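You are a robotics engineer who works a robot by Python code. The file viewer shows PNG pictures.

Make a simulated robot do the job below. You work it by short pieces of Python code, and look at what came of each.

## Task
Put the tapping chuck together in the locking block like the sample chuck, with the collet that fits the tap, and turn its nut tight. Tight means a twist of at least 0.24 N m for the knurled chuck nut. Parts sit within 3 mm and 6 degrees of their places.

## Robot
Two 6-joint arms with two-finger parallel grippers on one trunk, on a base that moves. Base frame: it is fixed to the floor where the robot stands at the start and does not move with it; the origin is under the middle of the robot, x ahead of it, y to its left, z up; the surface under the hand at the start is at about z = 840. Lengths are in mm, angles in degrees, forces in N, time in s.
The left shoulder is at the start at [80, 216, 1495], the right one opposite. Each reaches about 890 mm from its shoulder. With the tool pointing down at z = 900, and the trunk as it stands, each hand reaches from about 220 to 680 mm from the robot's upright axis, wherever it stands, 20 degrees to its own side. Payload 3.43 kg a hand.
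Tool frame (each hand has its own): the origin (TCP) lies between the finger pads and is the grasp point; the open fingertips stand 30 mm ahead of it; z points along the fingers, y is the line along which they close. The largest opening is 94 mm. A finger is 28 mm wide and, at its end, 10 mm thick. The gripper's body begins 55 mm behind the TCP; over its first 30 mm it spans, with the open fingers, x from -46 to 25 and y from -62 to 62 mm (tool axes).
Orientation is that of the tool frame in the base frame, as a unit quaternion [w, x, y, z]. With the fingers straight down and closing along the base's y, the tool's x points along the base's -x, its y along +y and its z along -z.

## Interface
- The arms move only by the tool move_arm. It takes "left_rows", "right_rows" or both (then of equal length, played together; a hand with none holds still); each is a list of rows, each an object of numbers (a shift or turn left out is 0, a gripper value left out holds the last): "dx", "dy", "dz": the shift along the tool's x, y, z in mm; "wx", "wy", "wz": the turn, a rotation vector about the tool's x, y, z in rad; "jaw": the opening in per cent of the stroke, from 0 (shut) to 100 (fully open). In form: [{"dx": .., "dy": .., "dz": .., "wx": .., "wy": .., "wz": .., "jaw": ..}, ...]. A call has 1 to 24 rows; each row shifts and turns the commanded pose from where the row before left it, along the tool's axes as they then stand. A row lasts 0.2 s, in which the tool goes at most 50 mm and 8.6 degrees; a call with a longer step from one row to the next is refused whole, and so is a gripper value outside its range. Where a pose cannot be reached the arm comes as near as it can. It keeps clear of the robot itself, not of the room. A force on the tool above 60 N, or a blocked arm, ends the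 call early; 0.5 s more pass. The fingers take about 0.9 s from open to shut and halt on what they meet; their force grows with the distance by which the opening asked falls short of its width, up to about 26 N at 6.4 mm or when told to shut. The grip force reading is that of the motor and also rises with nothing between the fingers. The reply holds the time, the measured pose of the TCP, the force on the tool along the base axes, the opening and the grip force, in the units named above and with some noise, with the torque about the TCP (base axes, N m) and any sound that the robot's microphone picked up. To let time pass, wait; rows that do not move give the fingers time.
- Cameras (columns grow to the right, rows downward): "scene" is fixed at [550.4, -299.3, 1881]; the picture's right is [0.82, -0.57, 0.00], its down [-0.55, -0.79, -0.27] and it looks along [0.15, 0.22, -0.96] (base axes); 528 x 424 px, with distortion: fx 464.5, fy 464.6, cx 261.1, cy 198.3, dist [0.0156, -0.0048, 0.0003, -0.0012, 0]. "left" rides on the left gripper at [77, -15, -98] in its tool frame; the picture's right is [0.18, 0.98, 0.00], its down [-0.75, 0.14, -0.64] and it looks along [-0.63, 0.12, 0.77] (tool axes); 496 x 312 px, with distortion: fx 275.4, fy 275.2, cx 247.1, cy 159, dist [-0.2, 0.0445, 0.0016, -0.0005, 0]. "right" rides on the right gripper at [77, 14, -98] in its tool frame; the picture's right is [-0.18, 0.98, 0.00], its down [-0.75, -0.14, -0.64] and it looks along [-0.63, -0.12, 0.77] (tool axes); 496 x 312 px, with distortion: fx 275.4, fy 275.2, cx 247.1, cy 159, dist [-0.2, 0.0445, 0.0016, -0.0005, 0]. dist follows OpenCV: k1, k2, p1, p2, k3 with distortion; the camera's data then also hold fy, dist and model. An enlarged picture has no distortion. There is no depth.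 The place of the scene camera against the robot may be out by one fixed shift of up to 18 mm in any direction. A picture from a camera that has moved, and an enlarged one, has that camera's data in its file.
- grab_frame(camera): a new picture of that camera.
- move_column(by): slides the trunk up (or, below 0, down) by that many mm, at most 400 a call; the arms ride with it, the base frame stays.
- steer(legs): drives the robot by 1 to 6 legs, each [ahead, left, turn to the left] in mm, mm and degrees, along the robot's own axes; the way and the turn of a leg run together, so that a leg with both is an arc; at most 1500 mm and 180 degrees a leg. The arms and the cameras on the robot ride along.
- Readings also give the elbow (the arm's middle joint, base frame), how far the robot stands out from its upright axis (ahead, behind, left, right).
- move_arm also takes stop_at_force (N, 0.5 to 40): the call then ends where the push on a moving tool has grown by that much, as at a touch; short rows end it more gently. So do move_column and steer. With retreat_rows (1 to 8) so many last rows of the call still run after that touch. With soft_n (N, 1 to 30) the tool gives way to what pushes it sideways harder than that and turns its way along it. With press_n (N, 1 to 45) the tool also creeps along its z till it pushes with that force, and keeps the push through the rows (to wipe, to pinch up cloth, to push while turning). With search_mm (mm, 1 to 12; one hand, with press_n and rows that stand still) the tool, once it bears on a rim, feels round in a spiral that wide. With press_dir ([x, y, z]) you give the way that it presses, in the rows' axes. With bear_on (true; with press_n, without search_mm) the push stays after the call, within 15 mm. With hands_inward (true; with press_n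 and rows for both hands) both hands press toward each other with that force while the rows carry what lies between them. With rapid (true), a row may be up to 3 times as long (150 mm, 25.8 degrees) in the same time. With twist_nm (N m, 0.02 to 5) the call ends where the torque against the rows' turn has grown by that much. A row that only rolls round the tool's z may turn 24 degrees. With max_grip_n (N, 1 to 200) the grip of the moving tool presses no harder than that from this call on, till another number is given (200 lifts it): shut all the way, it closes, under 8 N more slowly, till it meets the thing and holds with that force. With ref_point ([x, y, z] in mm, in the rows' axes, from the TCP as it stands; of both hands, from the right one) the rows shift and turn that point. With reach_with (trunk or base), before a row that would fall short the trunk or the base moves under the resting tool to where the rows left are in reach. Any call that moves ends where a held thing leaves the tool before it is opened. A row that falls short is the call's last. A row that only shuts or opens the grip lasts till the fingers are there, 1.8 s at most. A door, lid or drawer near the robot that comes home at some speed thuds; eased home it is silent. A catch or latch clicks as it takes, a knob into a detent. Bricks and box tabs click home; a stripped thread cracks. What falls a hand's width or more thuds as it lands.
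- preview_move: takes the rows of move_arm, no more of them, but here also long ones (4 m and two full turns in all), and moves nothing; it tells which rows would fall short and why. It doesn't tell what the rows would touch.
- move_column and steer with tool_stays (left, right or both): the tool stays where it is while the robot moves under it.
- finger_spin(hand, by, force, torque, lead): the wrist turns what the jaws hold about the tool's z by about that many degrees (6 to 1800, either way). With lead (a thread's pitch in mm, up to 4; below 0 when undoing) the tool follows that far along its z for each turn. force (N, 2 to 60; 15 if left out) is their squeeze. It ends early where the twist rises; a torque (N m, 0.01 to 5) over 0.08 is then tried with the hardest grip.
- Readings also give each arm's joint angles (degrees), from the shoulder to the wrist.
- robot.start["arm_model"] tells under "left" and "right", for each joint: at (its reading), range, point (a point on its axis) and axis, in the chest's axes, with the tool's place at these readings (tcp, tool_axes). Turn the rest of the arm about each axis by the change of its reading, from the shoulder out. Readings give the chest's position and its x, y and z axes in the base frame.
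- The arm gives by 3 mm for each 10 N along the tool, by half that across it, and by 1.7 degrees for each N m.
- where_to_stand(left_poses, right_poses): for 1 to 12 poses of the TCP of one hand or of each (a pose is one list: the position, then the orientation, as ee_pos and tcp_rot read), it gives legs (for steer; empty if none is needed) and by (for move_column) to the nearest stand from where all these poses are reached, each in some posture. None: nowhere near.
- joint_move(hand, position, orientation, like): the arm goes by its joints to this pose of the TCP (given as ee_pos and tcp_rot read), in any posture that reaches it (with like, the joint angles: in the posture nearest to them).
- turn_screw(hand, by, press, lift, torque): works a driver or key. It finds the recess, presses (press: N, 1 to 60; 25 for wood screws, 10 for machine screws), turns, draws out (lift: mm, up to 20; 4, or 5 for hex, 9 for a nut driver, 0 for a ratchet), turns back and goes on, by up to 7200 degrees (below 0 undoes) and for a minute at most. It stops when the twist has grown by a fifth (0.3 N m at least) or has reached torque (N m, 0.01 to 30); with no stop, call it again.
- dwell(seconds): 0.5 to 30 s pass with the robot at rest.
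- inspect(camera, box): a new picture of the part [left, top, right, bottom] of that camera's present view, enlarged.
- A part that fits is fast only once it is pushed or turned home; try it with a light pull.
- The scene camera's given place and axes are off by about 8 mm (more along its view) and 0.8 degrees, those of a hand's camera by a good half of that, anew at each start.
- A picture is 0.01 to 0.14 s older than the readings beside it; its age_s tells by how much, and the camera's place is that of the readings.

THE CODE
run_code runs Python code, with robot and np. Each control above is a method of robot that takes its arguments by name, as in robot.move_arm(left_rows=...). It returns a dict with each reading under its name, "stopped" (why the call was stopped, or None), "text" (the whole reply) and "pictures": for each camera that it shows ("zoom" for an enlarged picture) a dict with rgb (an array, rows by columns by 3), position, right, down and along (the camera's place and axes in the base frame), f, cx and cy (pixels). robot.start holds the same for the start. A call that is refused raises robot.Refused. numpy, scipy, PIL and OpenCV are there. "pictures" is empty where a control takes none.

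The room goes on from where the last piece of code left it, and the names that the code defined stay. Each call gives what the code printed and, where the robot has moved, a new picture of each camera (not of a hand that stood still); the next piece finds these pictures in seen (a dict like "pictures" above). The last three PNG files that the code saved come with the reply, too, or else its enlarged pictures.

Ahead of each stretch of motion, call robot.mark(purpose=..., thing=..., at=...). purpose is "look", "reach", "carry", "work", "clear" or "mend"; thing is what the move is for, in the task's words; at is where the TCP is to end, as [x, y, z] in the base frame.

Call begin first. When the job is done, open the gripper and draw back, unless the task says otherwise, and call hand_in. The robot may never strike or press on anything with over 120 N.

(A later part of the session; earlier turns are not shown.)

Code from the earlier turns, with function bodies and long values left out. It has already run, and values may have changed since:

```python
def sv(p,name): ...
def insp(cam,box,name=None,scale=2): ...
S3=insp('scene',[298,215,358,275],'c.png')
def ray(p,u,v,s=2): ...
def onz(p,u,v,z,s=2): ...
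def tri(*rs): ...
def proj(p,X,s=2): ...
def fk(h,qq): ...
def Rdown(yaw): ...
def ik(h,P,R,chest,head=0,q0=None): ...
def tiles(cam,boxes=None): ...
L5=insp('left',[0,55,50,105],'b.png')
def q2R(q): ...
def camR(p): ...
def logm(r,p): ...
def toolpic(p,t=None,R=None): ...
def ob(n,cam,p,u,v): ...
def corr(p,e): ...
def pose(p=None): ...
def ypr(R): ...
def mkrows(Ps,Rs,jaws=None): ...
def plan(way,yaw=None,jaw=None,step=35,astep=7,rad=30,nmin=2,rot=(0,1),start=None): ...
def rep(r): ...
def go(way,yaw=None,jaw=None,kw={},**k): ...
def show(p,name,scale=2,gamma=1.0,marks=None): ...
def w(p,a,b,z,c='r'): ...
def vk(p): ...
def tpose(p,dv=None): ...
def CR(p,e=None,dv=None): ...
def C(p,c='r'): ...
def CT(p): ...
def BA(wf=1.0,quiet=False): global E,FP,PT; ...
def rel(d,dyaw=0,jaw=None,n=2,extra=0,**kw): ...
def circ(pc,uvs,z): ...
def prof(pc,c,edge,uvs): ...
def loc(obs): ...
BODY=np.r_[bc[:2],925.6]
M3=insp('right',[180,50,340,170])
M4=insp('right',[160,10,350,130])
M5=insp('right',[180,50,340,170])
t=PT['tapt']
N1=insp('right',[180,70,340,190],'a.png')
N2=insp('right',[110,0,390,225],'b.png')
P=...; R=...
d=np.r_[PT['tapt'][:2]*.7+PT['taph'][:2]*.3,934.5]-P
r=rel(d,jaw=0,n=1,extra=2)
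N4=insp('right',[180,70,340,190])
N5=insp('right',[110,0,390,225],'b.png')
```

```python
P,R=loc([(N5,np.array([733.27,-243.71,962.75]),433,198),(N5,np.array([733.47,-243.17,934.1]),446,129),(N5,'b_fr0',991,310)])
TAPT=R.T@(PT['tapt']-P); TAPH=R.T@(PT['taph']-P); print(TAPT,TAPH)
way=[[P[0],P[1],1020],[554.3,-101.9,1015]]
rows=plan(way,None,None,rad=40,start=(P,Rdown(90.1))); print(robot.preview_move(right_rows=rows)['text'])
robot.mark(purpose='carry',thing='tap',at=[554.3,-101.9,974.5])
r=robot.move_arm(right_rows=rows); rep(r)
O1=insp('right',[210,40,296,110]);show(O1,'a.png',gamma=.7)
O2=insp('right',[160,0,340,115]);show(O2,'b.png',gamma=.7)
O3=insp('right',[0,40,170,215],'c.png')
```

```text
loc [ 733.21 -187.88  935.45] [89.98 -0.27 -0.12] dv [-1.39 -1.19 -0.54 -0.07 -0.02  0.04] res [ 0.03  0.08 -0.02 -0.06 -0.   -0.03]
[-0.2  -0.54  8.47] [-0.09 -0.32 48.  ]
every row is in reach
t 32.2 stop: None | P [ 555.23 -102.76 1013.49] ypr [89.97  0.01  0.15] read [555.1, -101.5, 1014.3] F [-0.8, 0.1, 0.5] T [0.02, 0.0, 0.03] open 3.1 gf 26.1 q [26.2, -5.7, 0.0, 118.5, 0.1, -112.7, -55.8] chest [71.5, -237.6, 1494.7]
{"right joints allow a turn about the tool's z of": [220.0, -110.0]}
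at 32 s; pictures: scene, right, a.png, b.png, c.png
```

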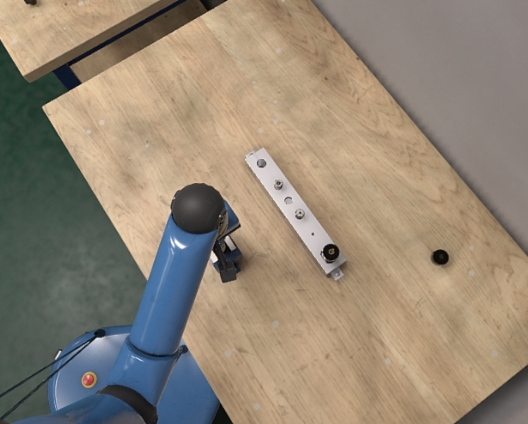

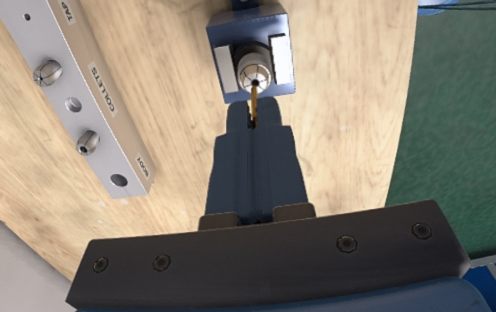

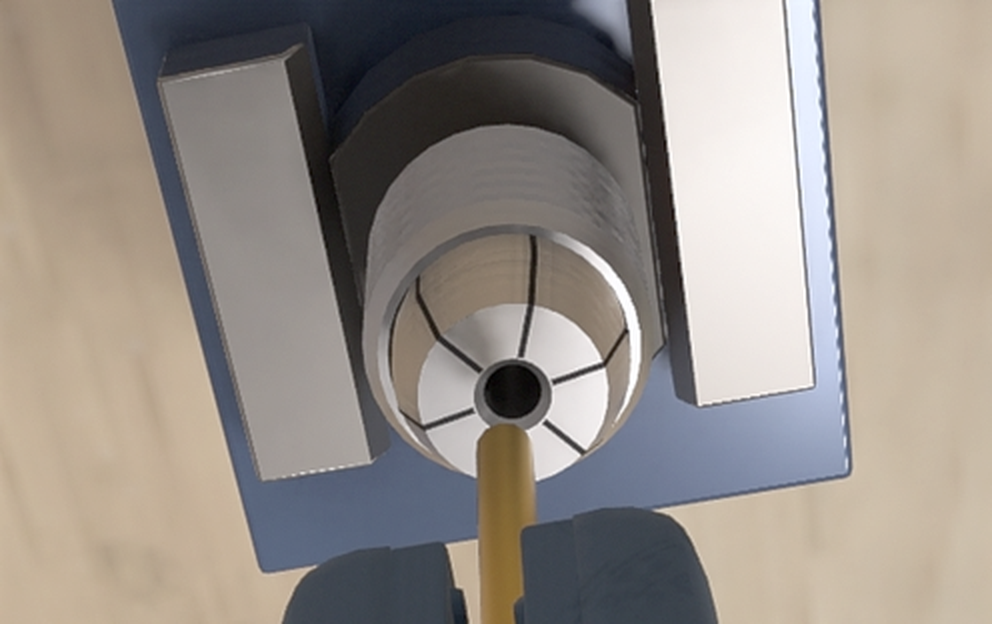

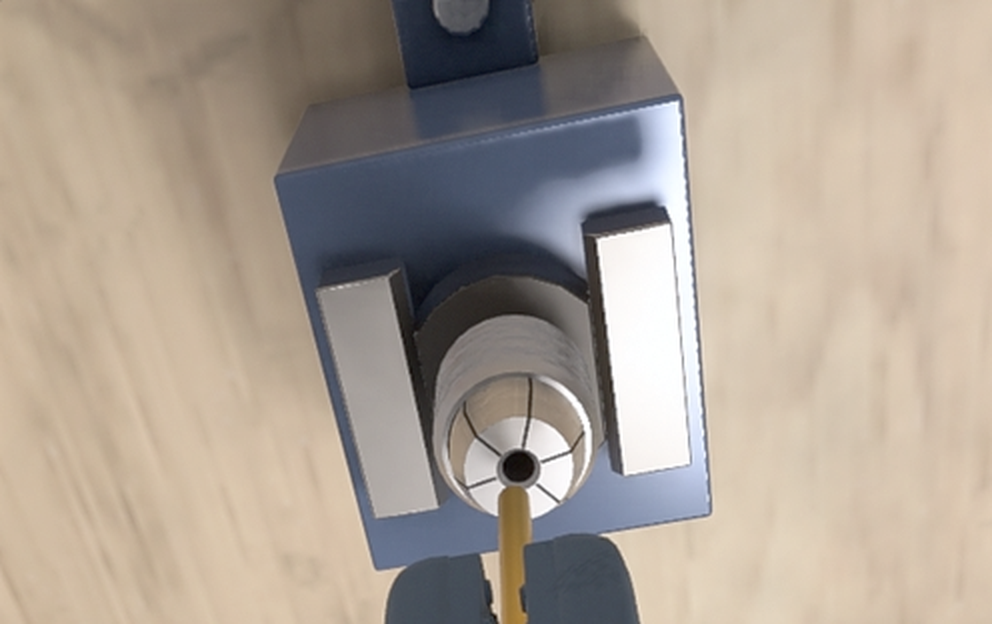

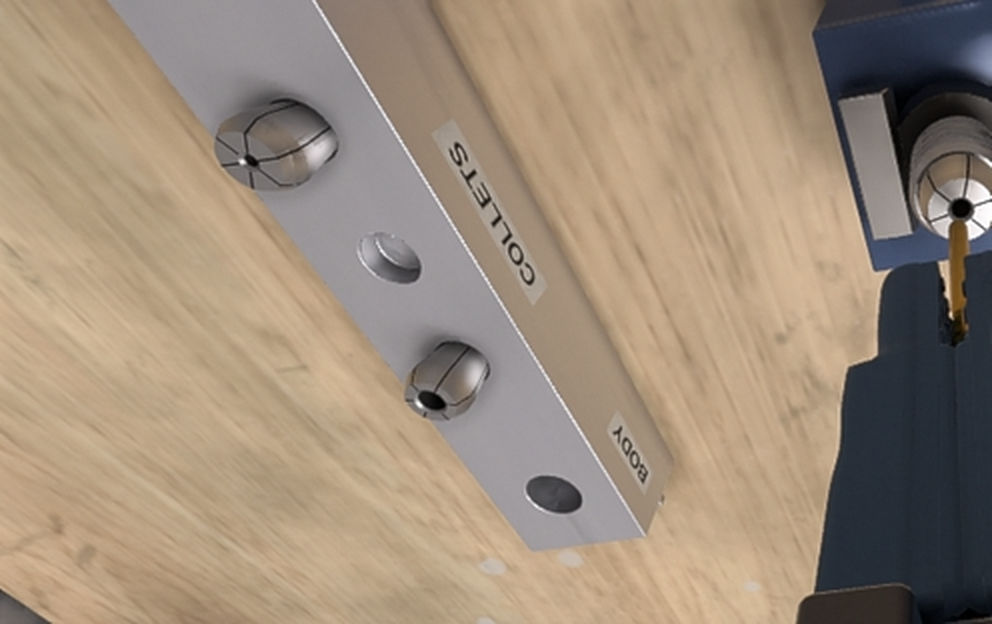

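```python
P,R=loc([(O2,'b_nr',683,95),(O2,'b_fr',274,178),(O2,'j1a',596,237),(O2,'j1b',670,222),(O1,'j1c',814,386),(O1,'j1d',698,405),(O1,'j2b',160,82),(O1,'j2a',286,58),(O1,'j2c',262,480),(O1,'j2d',372,463),(O1,'b_nl',853,475),(O1,'b_fl',260,574),(O2,'b_nr0',646,36),(O2,'b_fr0',309,105),(O3,'cs',248,161),(O3,'cb',430,400),(O3,'rk_bn',645,537),(O3,'rk_bf',533,550)])
h,_=tri(ray(C(O1),513,395),(BODY,np.array([0,0,1.]))); print('hole',h,_)
h=onz(C(O1),513,395,934.2); ht=R.T@(h-P); print(h,'hole in tool',ht)
for zz in (66,68,70,72): print(zz,circ(CT(O1),[(479,446),(486,431),(504,424),(522,429),(532,444)],zz),onz(CT(O1),505,450,zz))
for uv in [(478,470),(479,540),(482,610),(535,470),(537,515)]:
    o,d=ray(CT(O1),*uv); print(o+d*(-0.1-o[0])/d[0])
```

```text
loc [ 554.61 -102.54 1013.91] [90.   -0.25  0.19] dv [-0.62  0.21  0.42  0.04 -0.26  0.04] res [-0.02 -0.04 -0.02 -0.14  0.18  0.28  0.04  0.15  0.04  0.13  0.16  0.23  0.01 -0.17 -0.11 -0.03 -0.07  0.05 -0.27 -0.32 -0.08  0.01  0.12 -0.11
 -0.16 -0.17 -0.06 -0.06  0.21 -0.15  0.13  0.29  0.31 -0.29 -0.42  0.32]
hole [ 554.2  -101.91  933.82] [0.13 0.13]
[ 554.05 -102.06  934.2 ] hole in tool [-0.22  0.91 79.71]
66 (array([1.72, 0.27, 2.06]), np.float64(0.04104399199229958)) [ 1.64  0.23 66.  ]
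68 (array([0.77, 0.16, 2.09]), np.float64(0.041549436939199325)) [ 0.69  0.12 68.  ]
70 (array([-0.18,  0.05,  2.12]), np.float64(0.042054881513971853)) [-0.26  0.   70.  ]
72 (array([-1.13, -0.07,  2.14]), np.float64(0.04256032708493329)) [-1.21 -0.11 72.  ]
[-0.1  -2.17 67.02]
[-0.1  -2.27 55.59]
[-0.1  -2.22 45.19]
[-0.1   2.26 65.33]
[-0.1   2.15 57.94]
at 32 s; pictures: none, as the robot has not moved
```

```python
r=robot.move_arm(right_rows=[{'dx':-0.1,'dy':0.6,'dz':4.5},{'dx':-0.05,'dy':0.3,'dz':3.5}]); rep(r)
O4=insp('right',[210,40,296,110]);show(O4,'a.png',gamma=.7)
O5=insp('right',[160,0,340,115]);show(O5,'b.png',gamma=.7)
```

```text
t 33.0 stop: None | P [ 553.54 -102.89 1005.95] ypr [89.93  0.03  0.19] read [553.1, -101.0, 1005.8] F [0.0, -1.2, -0.4] T [-0.01, -0.01, -0.05] open 3.1 gf 25.9 q [26.1, -6.1, 0.0, 117.4, 0.1, -111.3, -55.7] chest [71.3, -237.7, 1494.7]
{"right joints allow a turn about the tool's z of": [220.0, -110.0]}
at 33 s; pictures: scene, right, a.png, b.png
```

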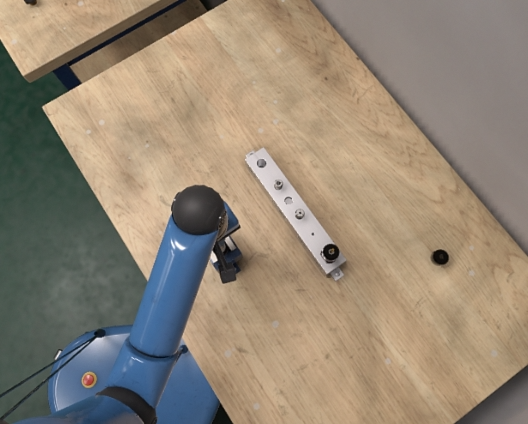

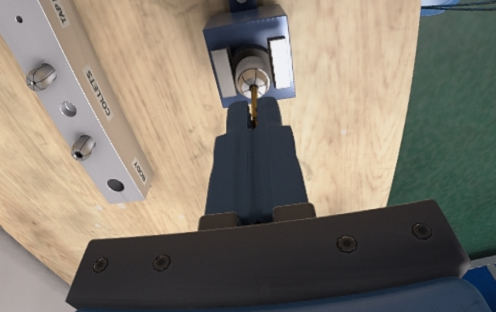

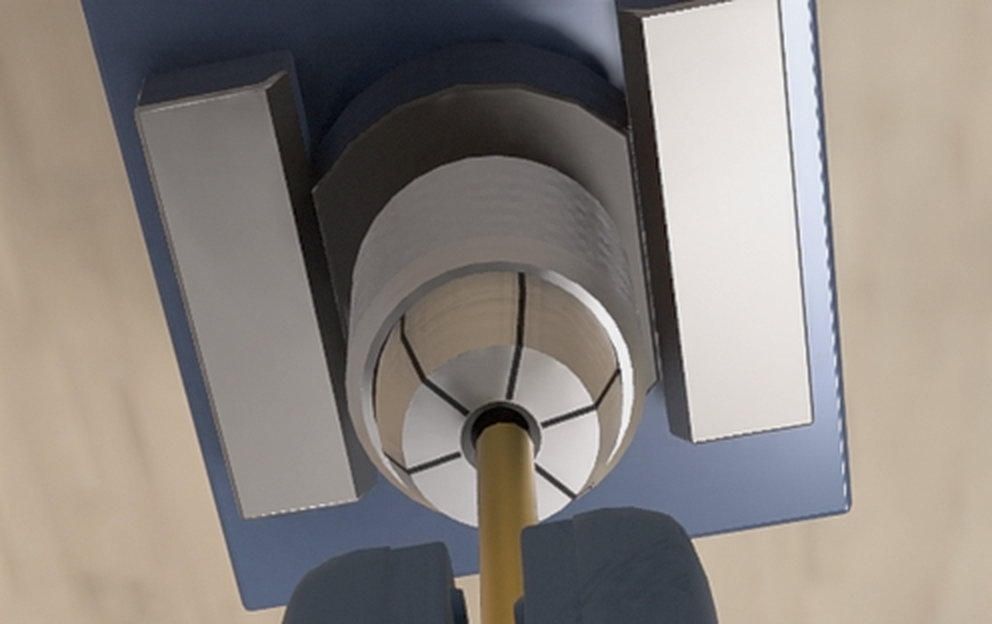

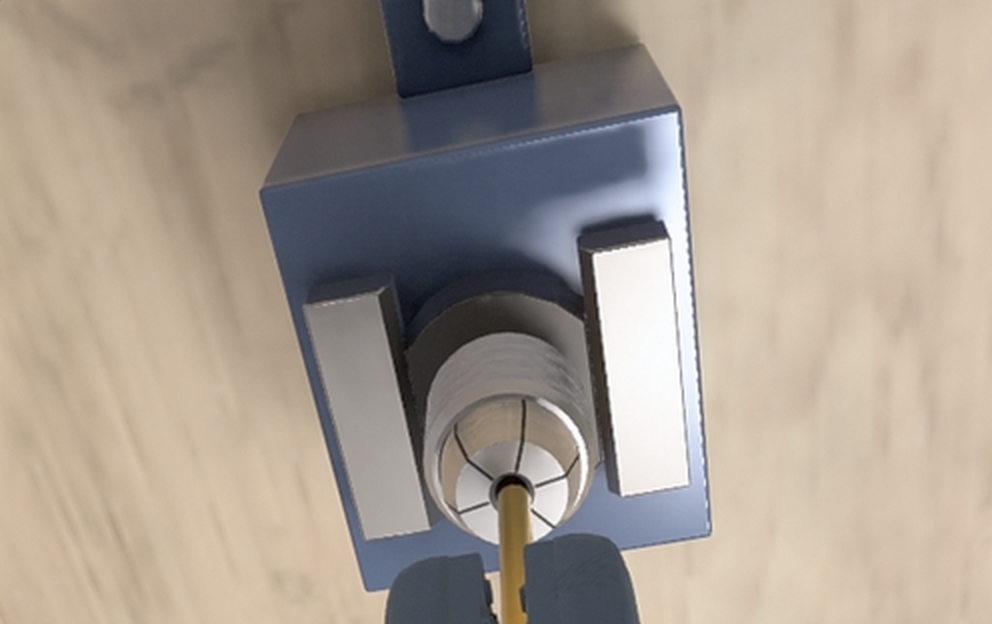

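```python
print(onz(CT(O4),501,438,71.8),onz(CT(O4),505,448,69.8))
rows=[{'dy':-0.25,'dz':2},{'dz':3},{'dz':8},{'dz':8},{'dz':5},{'dz':2},{'dz':1.5},{'dz':1},{'dz':1},{'dz':1},{'dz':1}]
r=robot.move_arm(right_rows=rows,stop_at_force=5); rep(r)
O6=insp('right',[200,50,306,140]);show(O6,'a.png',gamma=.7)
O7=insp('right',[160,0,340,115]);show(O7,'b.png',gamma=.7)
```

```text
[-0.05 -0.24 71.8 ] [ 0.    0.04 69.8 ]
t 35.7 stop: None | P [ 554.13 -102.6   972.68] ypr [89.97 -0.06  0.12] read [553.1, -101.8, 973.6] F [0.4, 0.8, -0.2] T [0.03, 0.01, -0.03] open 3.1 gf 24.9 q [26.1, -7.2, 0.0, 112.6, 0.1, -105.2, -55.8] chest [71.4, -237.5, 1494.7]
{"right joints allow a turn about the tool's z of": [220.0, -110.0]}
at 36 s; pictures: scene, right, a.png, b.png
```

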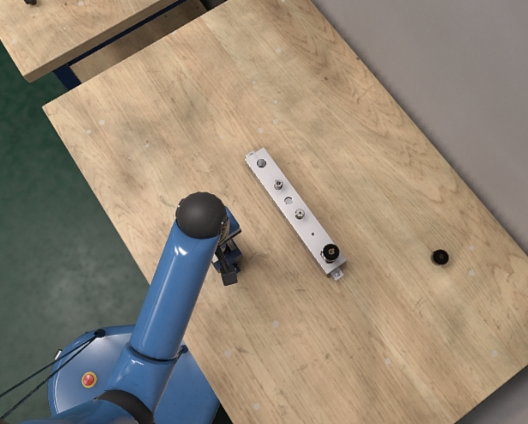

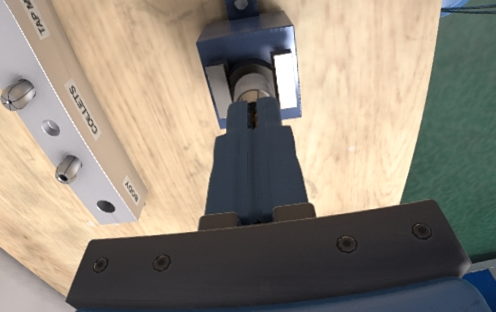

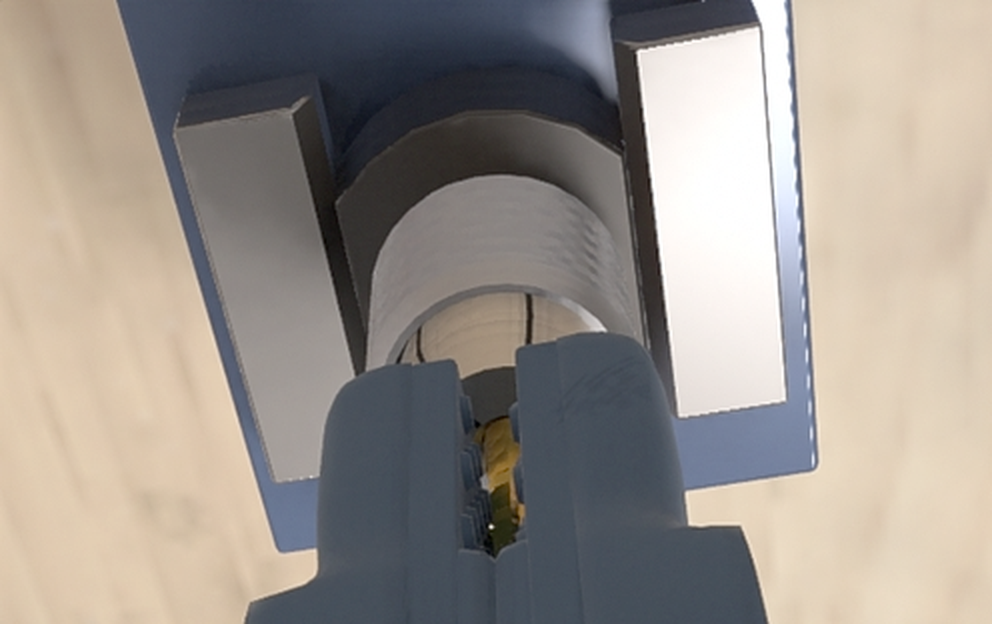

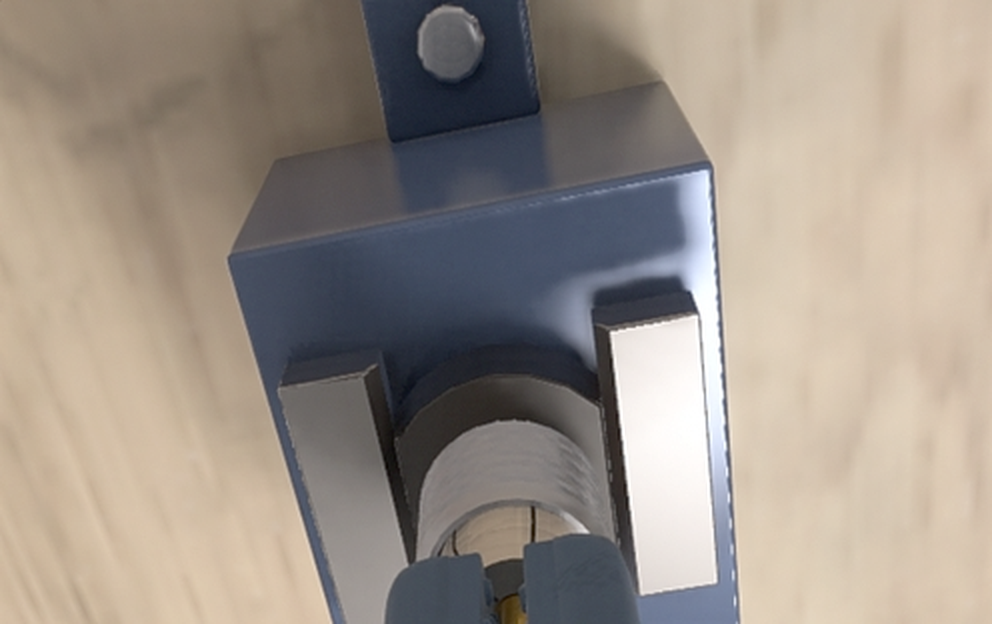

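```python
P,R=loc([(O7,'b_nr',713,163),(O7,'b_fr',228,260),(O6,'j1a',637,51),(O6,'j1b',760,26),(O6,'j1c',787,401),(O6,'j1d',678,417),(O6,'j2b',175,130),(O6,'j2a',293,110),(O6,'j2c',273,482),(O6,'b_nl',818,470),(O6,'b_fl',277,553),(O7,'b_nr0',662,81),(O7,'b_fr0',275,160)])
r=robot.move_arm(right_rows=[{'dz':0.6}]*5,stop_at_force=2.5); rep(r)
O8=insp('right',[200,50,306,140]);show(O8,'a.png',gamma=.7)
```

```text
loc [ 553.75 -102.29  973.37] [90.04 -0.05  0.12] dv [-0.38  0.3   0.69 -0.01  0.01  0.07] res [-0.07 -0.05 -0.09 -0.36 -0.03 -0.   -0.19 -0.01 -0.1   0.05  0.18  0.2   0.06  0.1  -0.03  0.09  0.26  0.06 -0.07 -0.1   0.06  0.05 -0.01  0.03
  0.03 -0.07]
t 36.9 stop: stopped in row 3 (right hand): the force on the tool changed by as much as was asked; the commanded pose now lies on the row's line, as far along as the tool got | P [ 554.25 -102.44  972.56] ypr [89.96  0.    0.04] read [553.3, -101.7, 973.4] F [-0.1, -0.7, 1.0] T [-0.08, -0.01, 0.01] open 3.1 gf 25.8 q [26.1, -7.1, 0.0, 112.4, 0.1, -105.3, -55.7] chest [71.4, -237.6, 1494.7]
{"right joints allow a turn about the tool's z of": [220.0, -110.0], 'stopped in row 3 (right hand)': "the force on the tool changed by as much as was asked; the commanded pose now lies on the row's line, as far along as the tool got"}
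at 37 s; pictures: scene, a.png
```

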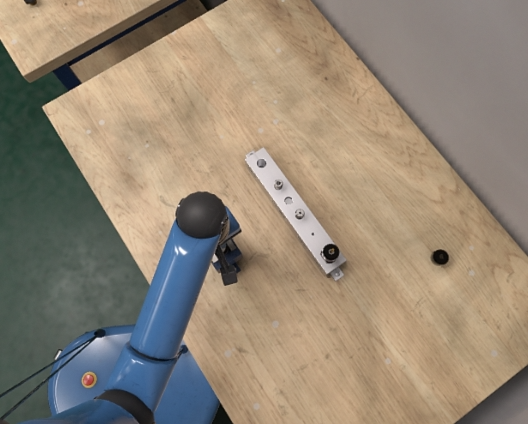

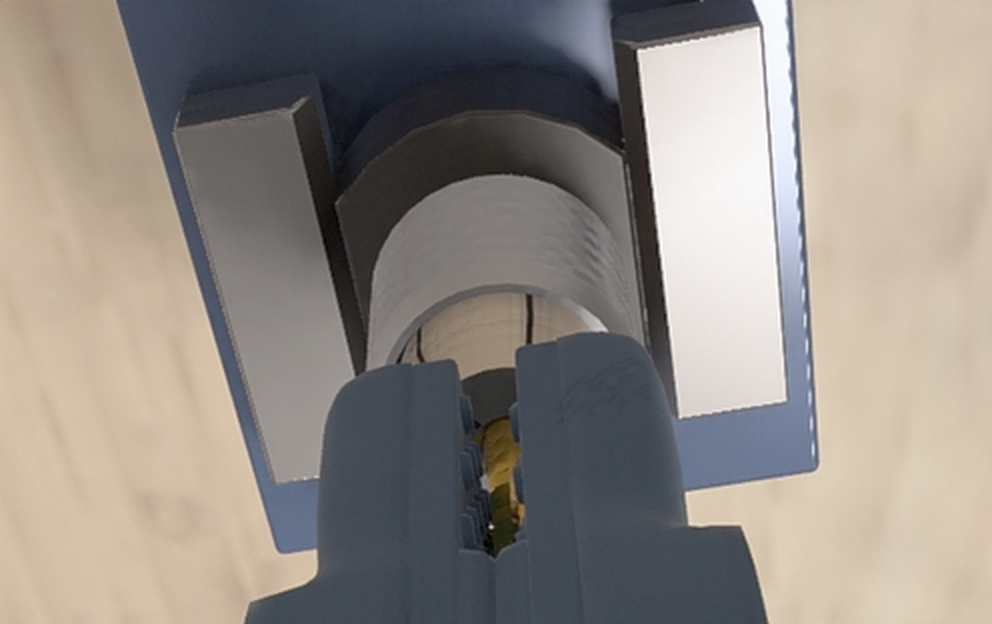

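```python
P=np.array([553.75,-102.2,973.2]); R=Rdown(90); n=PT['nut']
way=[[P[0],P[1],1018],[n[0],n[1],1135]]
rows=plan(way,90,60,rad=14,step=42,start=(P,R)); print(len(rows),robot.preview_move(right_rows=rows)['text'])
for t in np.linspace(0,1,8):
    X=np.array(way[0])*(1-t)+np.array(way[1])*t; print(X,*ik('right',X,R,np.array([71.4,-237.6,1494.7]),60.4))
print(*ik('right',[n[0],n[1],874],R,np.array([71.4,-237.6,1494.7-240]),60.4))
```

```text
17 right hand would fall short: row 5, 6, 7, 8, 9, 11 (row 5: joint 5 at its end (1 is at the shoulder); short by 21.0 mm and 0.0 degrees; another posture of the arm reaches the last pose; with reach_with the robot looks for a place from which the rows are in reach)
[ 553.75 -102.2  1018.  ] [  26.36   -5.48    0.    118.91   -0.   -113.45  -55.96] 8.33301768596232e-12 [ 300.07 -273.49 1130.61]
[ 608.28 -142.05 1034.71] [  37.22   -0.65    0.    116.29   -0.01 -115.    -66.82] 4.907708157258895 [ 328.47 -261.79 1132.1 ]
[ 662.8  -181.89 1051.43] [  46.1     5.51    0.    111.14   -0.01 -115.    -75.71] 12.796439867927091 [ 367.63 -257.06 1137.74]
[ 717.33 -221.74 1068.14] [  53.18   13.31    0.    103.64   -0.01 -115.    -82.79] 15.742572884692814 [ 416.72 -259.75 1150.78]
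[ 771.85 -261.58 1084.86] [  58.8    22.41    0.     93.89   -0.01 -115.    -88.41] 11.574145927899513 [ 470.52 -269.95 1174.02]
[ 826.38 -301.43 1101.57] [  63.29   32.24    0.     82.33   -0.01 -114.58  -92.89] 1.7121243485591912e-13 [ 522.52 -286.08 1208.15]
[ 880.91 -341.28 1118.29] [  66.91   42.97    0.     66.     -0.01 -108.98  -96.51] 5.564911782635861e-13 [ 570.52 -305.85 1255.02]
[ 935.43 -381.12 1135.  ] [ 69.87  57.8    0.    40.07  -0.01 -97.88 -99.47] 3.04924455356469e-13 [ 620.08 -328.51 1333.15]
[ 69.87  57.89   0.    36.11  -0.01 -94.01 -99.47] 4.973302743775083e-13 [ 620.34 -328.55 1093.68]
at 37 s; pictures: scene
```

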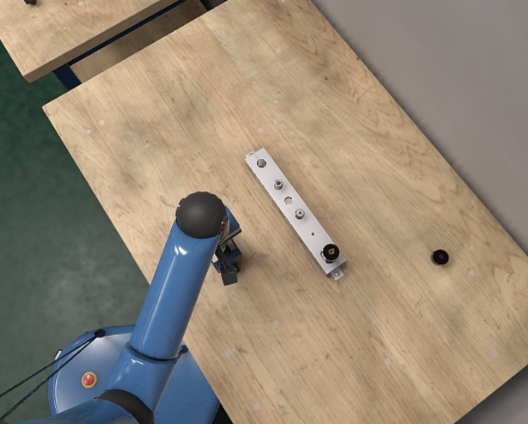

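```python
way=[[P[0],P[1],1016],[760,-253,1025],[n[0],n[1],1130]]
def plan2(P,R,way,rads,yaw,jaw,step=42):
    W=[np.array(P,float)]+[np.array(w,float) for w in way]; pts=[]
    for i in range(1,len(W)-1):
        a,b,c=W[i-1],W[i],W[i+1]; r1,r2=rads[i-1]
        p1=b+(a-b)/np.linalg.norm(a-b)*r1; p2=b+(c-b)/np.linalg.norm(c-b)*r2
        for t in np.linspace(0,1,15): pts.append((1-t)**2*p1+2*t*(1-t)*b+t*t*p2)
    return plan(pts+[W[-1]],yaw,jaw,rad=0.01,step=step,start=(W[0],R))
rows=plan2(P,R,way,[(16,25),(120,120)],90,60)
t=robot.preview_move(right_rows=rows)['text']; print(len(rows),t)
if 'every row' in t:
    robot.mark(purpose='clear',thing='tap',at=[553.75,-102.2,1010])
    r=robot.move_arm(right_rows=[{'jaw':30}]); rep(r)
    Q0=insp('right',[180,50,340,170]);show(Q0,'a.png',gamma=.7)
    robot.mark(purpose='reach',thing='knurled chuck nut',at=[float(n[0]),float(n[1]),874])
    r=robot.move_arm(right_rows=rows); rep(r)
    Q1=insp('right',[200,10,300,80],'b.png'); print(proj(C(Q1),n))
    Q2=insp('scene',[188,220,258,280],'c.png')
```

```text
17 every row is in reach
t 37.6 stop: None | P [ 554.34 -102.25  972.25] ypr [89.96  0.    0.03] read [553.4, -101.5, 973.1] F [-0.2, 0.0, -0.3] T [0.01, 0.0, 0.03] open 28.1 gf 0.0 q [26.1, -7.1, 0.0, 112.3, 0.1, -105.2, -55.7] chest [71.4, -237.6, 1494.7]
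{'left_mean force': [0.21, -0.06, -0.04], 'right_mean force': [-0.09, -0.1, 0.31], "right joints allow a turn about the tool's z of": [220.0, -110.0]}
t 41.3 stop: None | P [ 937.09 -380.78 1129.24] ypr [89.98  0.13  0.13] read [935.9, -380.3, 1128.7] F [0.5, 0.4, 0.2] T [-0.07, -0.02, 0.0] open 56.1 gf 0.1 q [69.7, 57.7, 0.0, 39.4, 0.1, -97.2, -99.4] chest [71.6, -237.7, 1494.7]
{"right joints allow a turn about the tool's z of": [270.0, -70.0]}
[502.44 127.63]
at 41 s; pictures: scene, right, a.png, b.png, c.png
```

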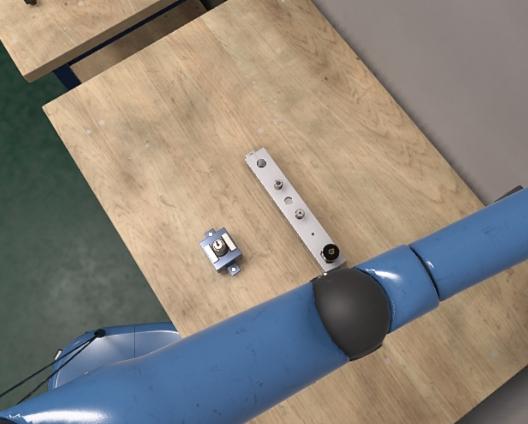

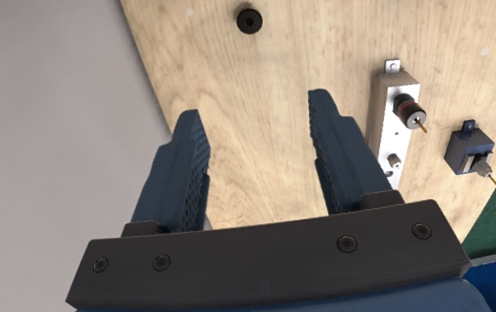

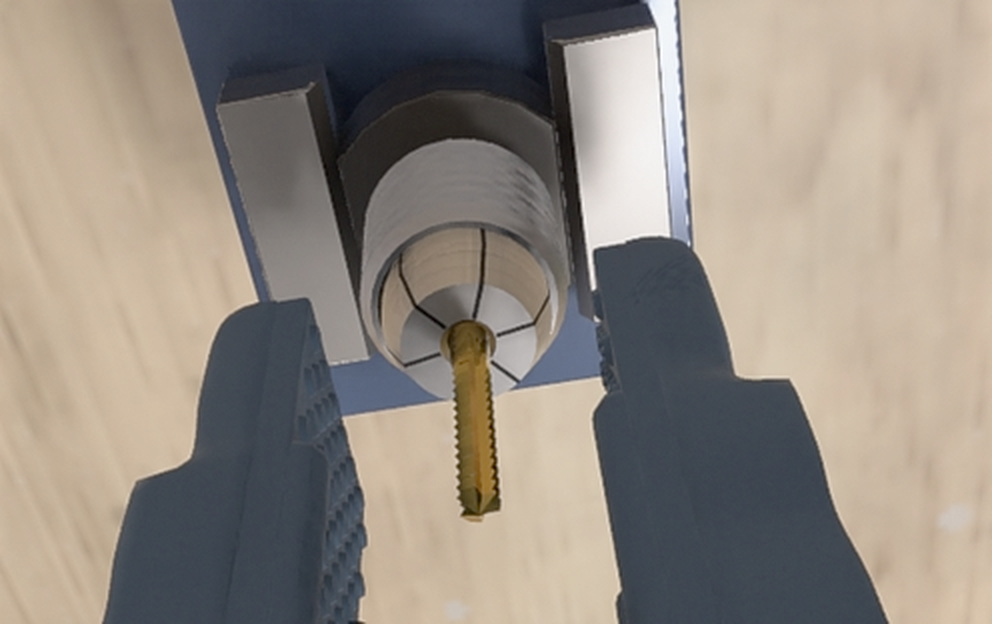

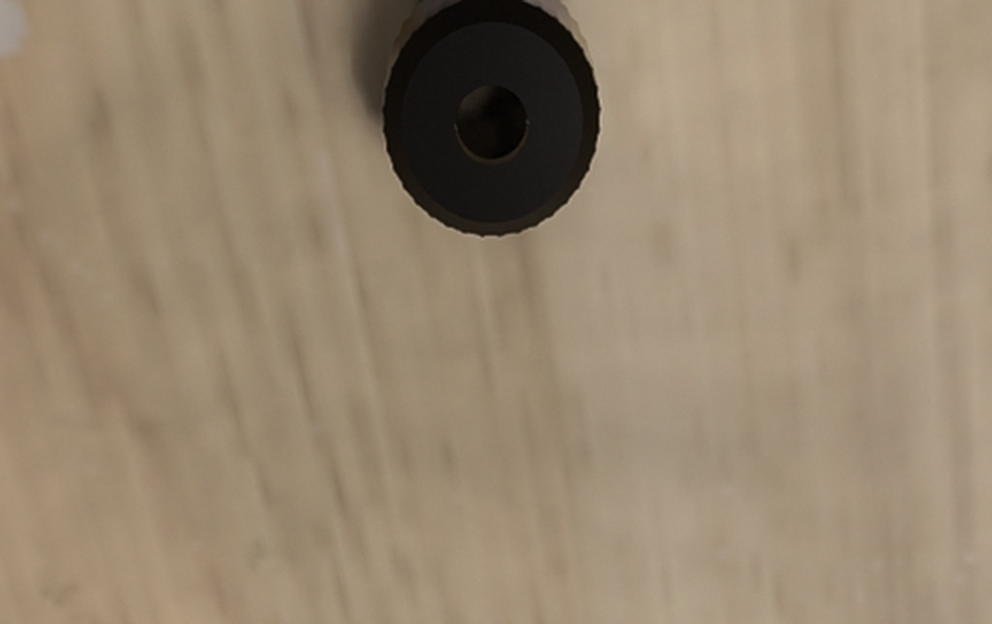

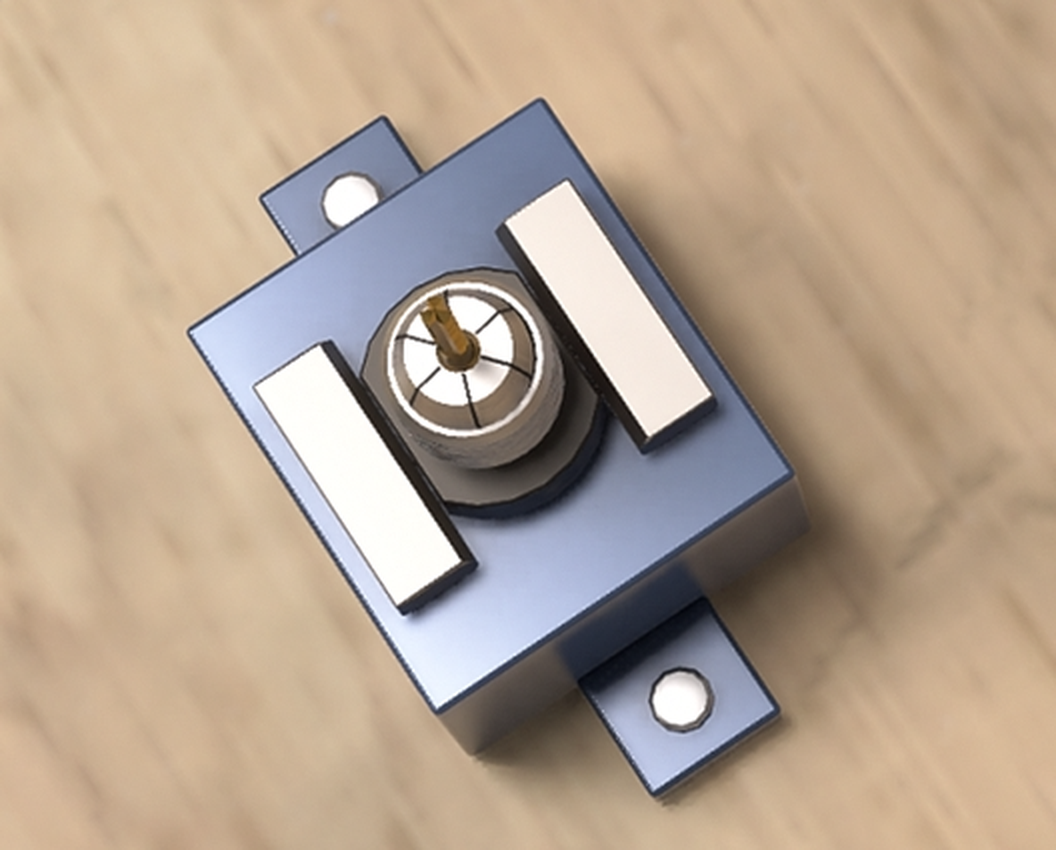

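```python
Q3=insp('right',[370,70,450,140],'a.png'); Q4=insp('right',[435,115,496,190],'b.png')
print(onz(C(Q1),492,124,864))
r=robot.move_column(by=-235); rep(r); print(r['left_ee_pos'],r['left_ft_force'])
Q5=insp('right',[180,55,340,175]);show(Q5,'c.png',gamma=.6)
```

```text
[ 936.92 -381.91  864.  ]
t 44.6 stop: None | P [ 934.86 -381.06  894.49] ypr [89.97  0.1   0.08] read [936.2, -379.9, 895.1] F [-0.2, -0.3, -0.1] T [-0.03, -0.03, 0.0] open 56.1 gf 0.1 q [69.7, 57.5, 0.0, 39.8, 0.1, -97.4, -99.3] chest [72.6, -238.4, 1261.4]
[311.5, 353.0, 900.7] [-0.4, 0.2, 0.4]
at 45 s; pictures: scene, right, left, a.png, b.png, c.png
```

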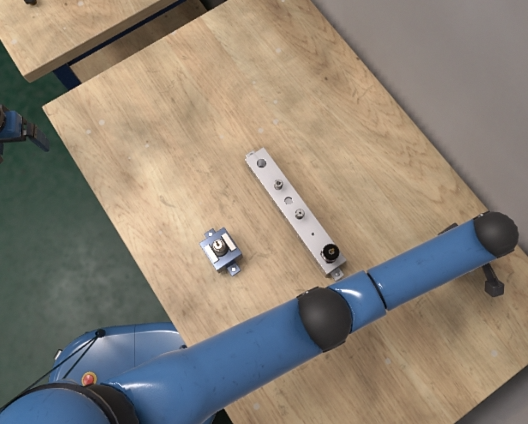

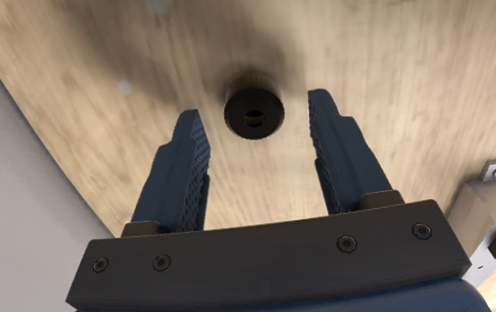

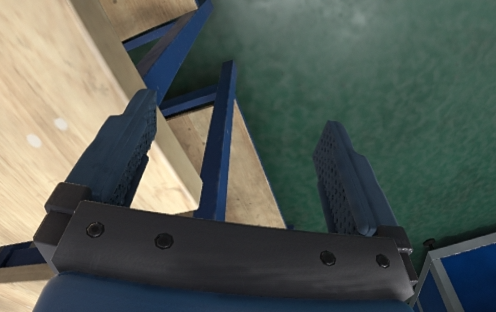

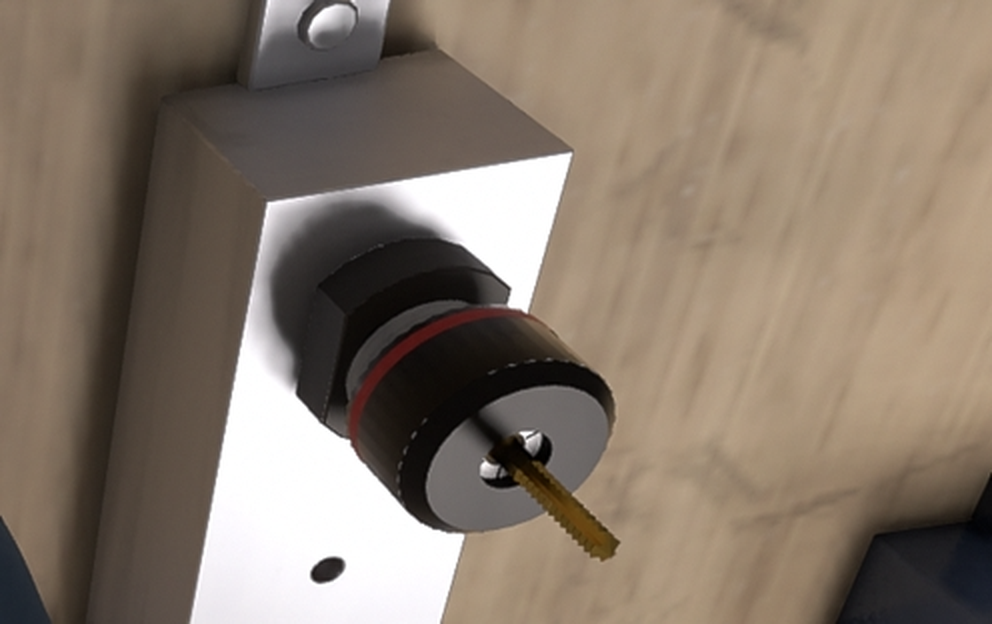

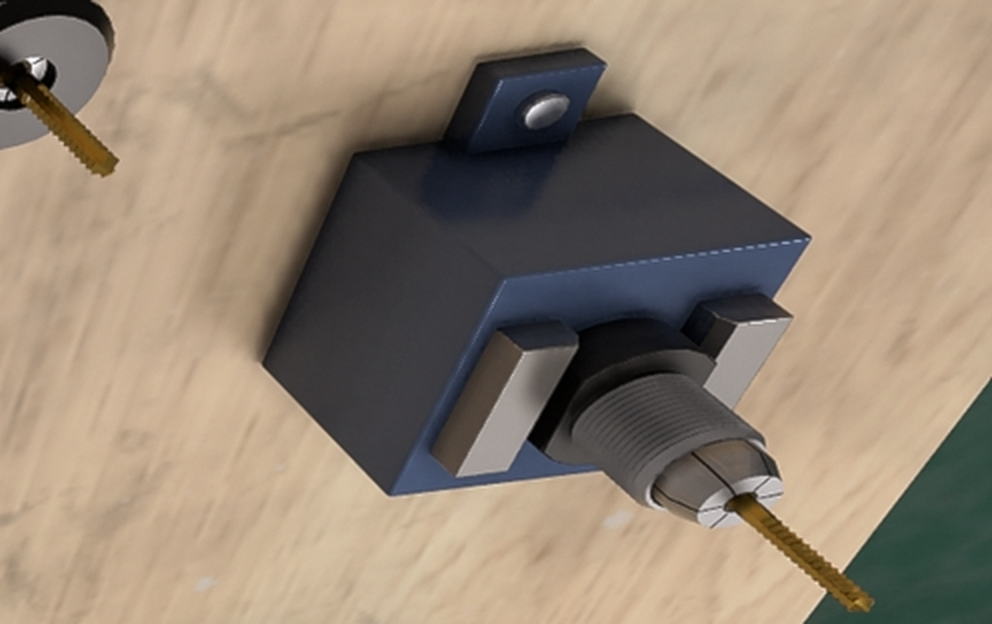

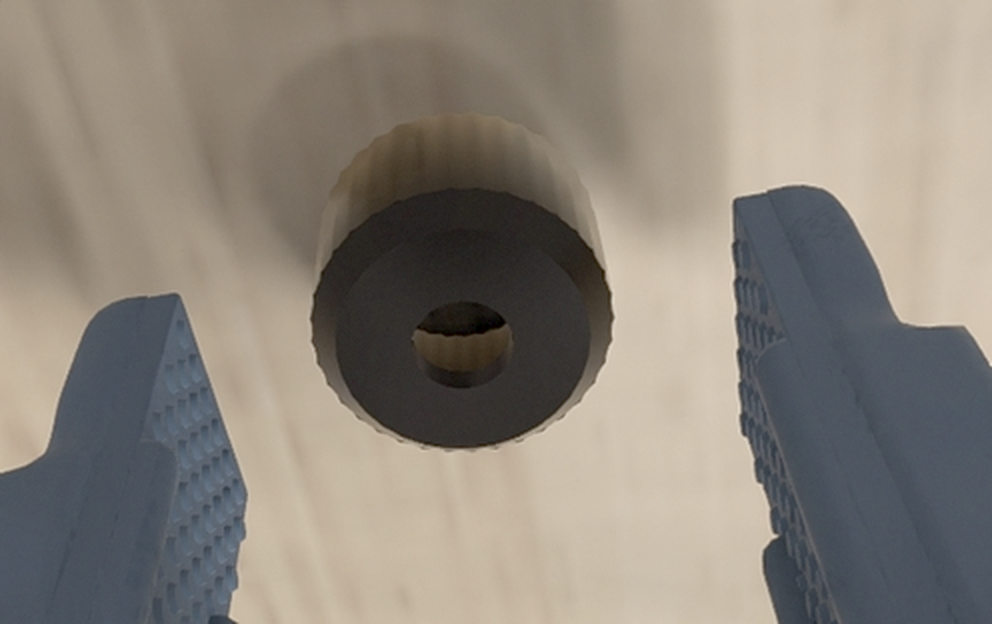

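```python
loc([(Q4,'b_nr',812,236),(Q4,'b_fr',503,278),(Q4,'b_fl',388,497),(Q4,'b_fr0',353,154),(Q4,'b_nr0',634,113),(Q4,'j1b',793,316),(Q4,'j2b',523,352),(Q4,'j2c',455,477),(Q3,'taph',327,570),(Q3,'rk_sn',574,152),(Q1,'nut',492,124)])
up=np.array([0,0,1.])
print('sample nut',tri(ray(C(Q3),516,459),ray(C(S3,'s'),575,517),ray(C(L5,'l'),132,359)),'tap',tri(ray(C(Q3),605,548),ray(C(S3,'s'),604,485)))
print('my tap',tri(ray(C(Q4),861,603),(BODY,up)),'collet',tri(ray(C(Q4),740,502),(BODY,up)))
print(circ(C(Q1),[(401,122),(583,122),(492,22),(492,223)],864),circ(C(Q1),[(383,120),(601,120),(492,237)],861))
for zz in (29,30.5,32): print(zz,circ(CT(Q5),[(335,338),(591,335),(462,447),(462,230),(375,418),(550,418)],zz),onz(CT(Q5),462.5,344.5,zz),circ(CT(Q5),[(311,322),(613,318),(462,188),(462,451)],zz+3),circ(CT(Q5),[(460,113),(370,143),(550,144),(330,193),(586,188)],zz+24))
```

```text
loc [ 935.68 -380.27 1128.83] [90.07  0.12  0.17] dv [-1.41  0.51 -0.41  0.04 -0.01  0.09] res [ 0.32  0.29  0.13  0.16 -0.09 -0.02  0.2  -0.64 -0.77 -0.19 -0.02  0.44  0.28  0.05  0.1   0.04 -0.23 -0.09 -0.06 -0.24  0.15  0.19]
sample nut (array([ 733.41, -243.11,  934.35]), array([0.08, 0.06, 0.08])) tap (array([ 733.73, -243.53,  961.42]), array([0.07, 0.07]))
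my tap (array([ 554.08, -102.19,  964.64]), array([0.37, 0.37])) collet (array([ 554.18, -102.08,  934.67]), array([0.22, 0.22]))
(array([ 935.58, -381.15,   13.95]), np.float64(0.0007597407946082768)) (array([ 935.53, -381.17,   16.83]), np.float64(2.8066438062523957e-13))
29 (array([ 2.29, -0.5 , 13.62]), np.float64(0.16002289497831867)) [ 2.37 -0.58 29.  ] (array([ 2.5 , -0.55, 16.43]), np.float64(0.0007688190955086327)) (array([ 1.33, -0.73, 16.83]), np.float64(0.048612998956709674))
30.5 (array([ 1.38, -0.61, 13.79]), np.float64(0.16193692223967915)) [ 1.45 -0.7  30.5 ] (array([ 1.61, -0.67, 16.62]), np.float64(0.0007778001300167148)) (array([ 0.55, -0.83, 16.99]), np.float64(0.04910105944768617))
32 (array([ 0.46, -0.73, 13.95]), np.float64(0.1638509659156977)) [ 0.54 -0.81 32.  ] (array([ 0.72, -0.78, 16.81]), np.float64(0.0007867810066812808)) (array([-0.23, -0.93, 17.16]), np.float64(0.04958912363535717))
at 45 s; pictures: none, as the robot has not moved
```

```python
rows=[{'dx':0.5,'dy':-0.4,'dz':8,'jaw':50},{'dx':0.4,'dy':-0.3,'dz':8},{'dz':3},{'jaw':0},{'jaw':0}]
print(robot.preview_move(right_rows=rows)['text'])
r=robot.move_arm(right_rows=rows); rep(r)
Q6=insp('right',[180,55,340,175]);show(Q6,'a.png',gamma=.6)
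```

```text
every row is in reach
t 46.1 stop: None | P [ 937.42 -382.33  875.02] ypr [89.95  0.08  0.1 ] read [937.1, -381.9, 875.8] F [-0.9, 0.1, 0.8] T [-0.01, -0.02, 0.02] open 33.3 gf 25.7 q [69.8, 58.3, 0.0, 34.7, 0.0, -93.1, -99.4] chest [72.8, -238.2, 1261.4]
{'left_mean force': [0.04, -0.38, -0.08], 'right_mean force': [0.11, -0.22, 0.7], "right joints allow a turn about the tool's z of": [270.0, -70.0]}
at 46 s; pictures: scene, right, a.png
```

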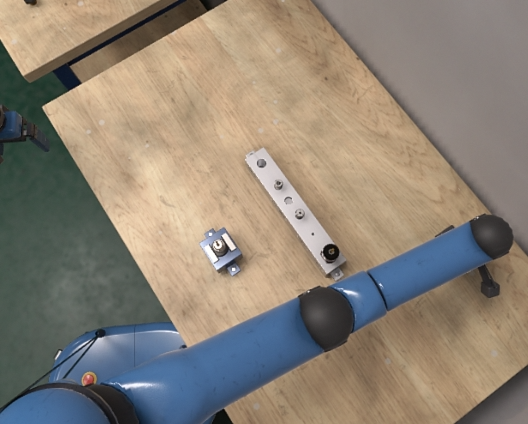

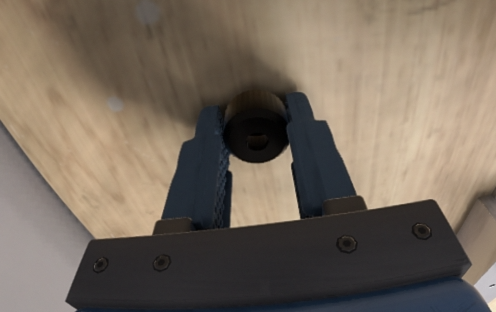

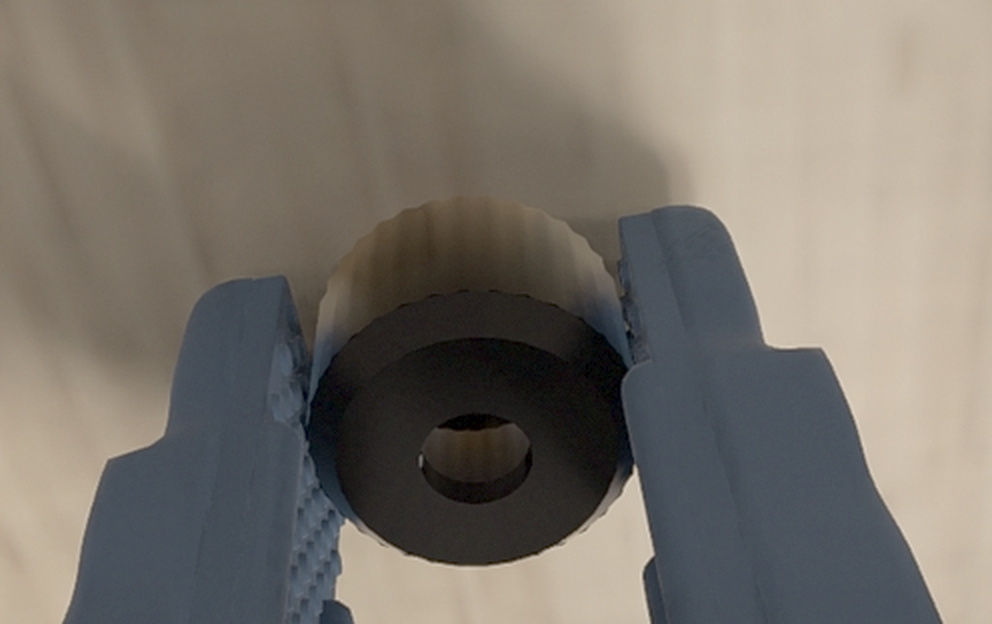

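```python
for zz in (11,12,13): print(zz,circ(CT(Q6),[(335,452),(616,450),(475,338),(477,565),(380,533),(573,535)],zz),onz(CT(Q6),476,458,zz),circ(CT(Q6),[(467,196),(410,208),(520,204),(355,243),(575,231)],zz+22.7))
robot.mark(purpose='carry',thing='knurled chuck nut',at=[554.2,-102,958])
r=robot.move_column(by=235); rep(r)
P=(pose()[0]+np.array(r['right_ee_pos']))/2
rows=plan2(P,Rdown(90),[[760,-253,1028],[554.2,-102,1013]],[(120,120)],90,None)
t=robot.preview_move(right_rows=rows)['text']; print(len(rows),t)
if 'every row' in t and r['right_opening']>30:
    r=robot.move_arm(right_rows=rows); rep(r)
    T1=insp('right',[180,55,340,175]);show(T1,'a.png',gamma=.6)
    T2=insp('right',[160,0,340,115]);show(T2,'b.png',gamma=.7)
    T3=insp('right',[0,40,170,215],'c.png')
```

```text
11 (array([ 0.2 ,  0.07, 13.76]), np.float64(0.24187489491225378)) [ 0.34 -0.01 11.  ] (array([ 0.08, -0.13, 16.98]), np.float64(0.08897941669856735))
12 (array([-0.53, -0.02, 13.89]), np.float64(0.24412683410003666)) [-0.39 -0.1  12.  ] (array([-0.52, -0.2 , 17.11]), np.float64(0.08966332783937858))
13 (array([-1.27, -0.1 , 14.02]), np.float64(0.24637877776602934)) [-1.12 -0.19 13.  ] (array([-1.13, -0.28, 17.24]), np.float64(0.09034721362063891))
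t 49.7 stop: None | P [ 938.42 -381.44 1108.77] ypr [90.05  0.18  0.08] read [937.6, -380.5, 1109.2] F [0.0, -0.3, -0.6] T [0.01, 0.01, 0.04] open 33.3 gf 25.6 q [69.7, 58.2, 0.0, 34.9, 0.0, -93.2, -99.4] chest [73.6, -237.5, 1492.4]
16 every row is in reach
t 53.3 stop: None | P [ 551.54 -104.36 1014.24] ypr [89.93  0.09 -0.03] read [550.8, -103.1, 1014.5] F [0.0, 0.7, -0.4] T [0.0, 0.02, 0.03] open 33.3 gf 25.8 q [26.1, -6.0, 0.0, 118.9, 0.1, -113.0, -55.7] chest [72.8, -238.1, 1493.8]
{"right joints allow a turn about the tool's z of": [220.0, -110.0]}
at 53 s; pictures: scene, right, left, a.png, b.png, c.png
```

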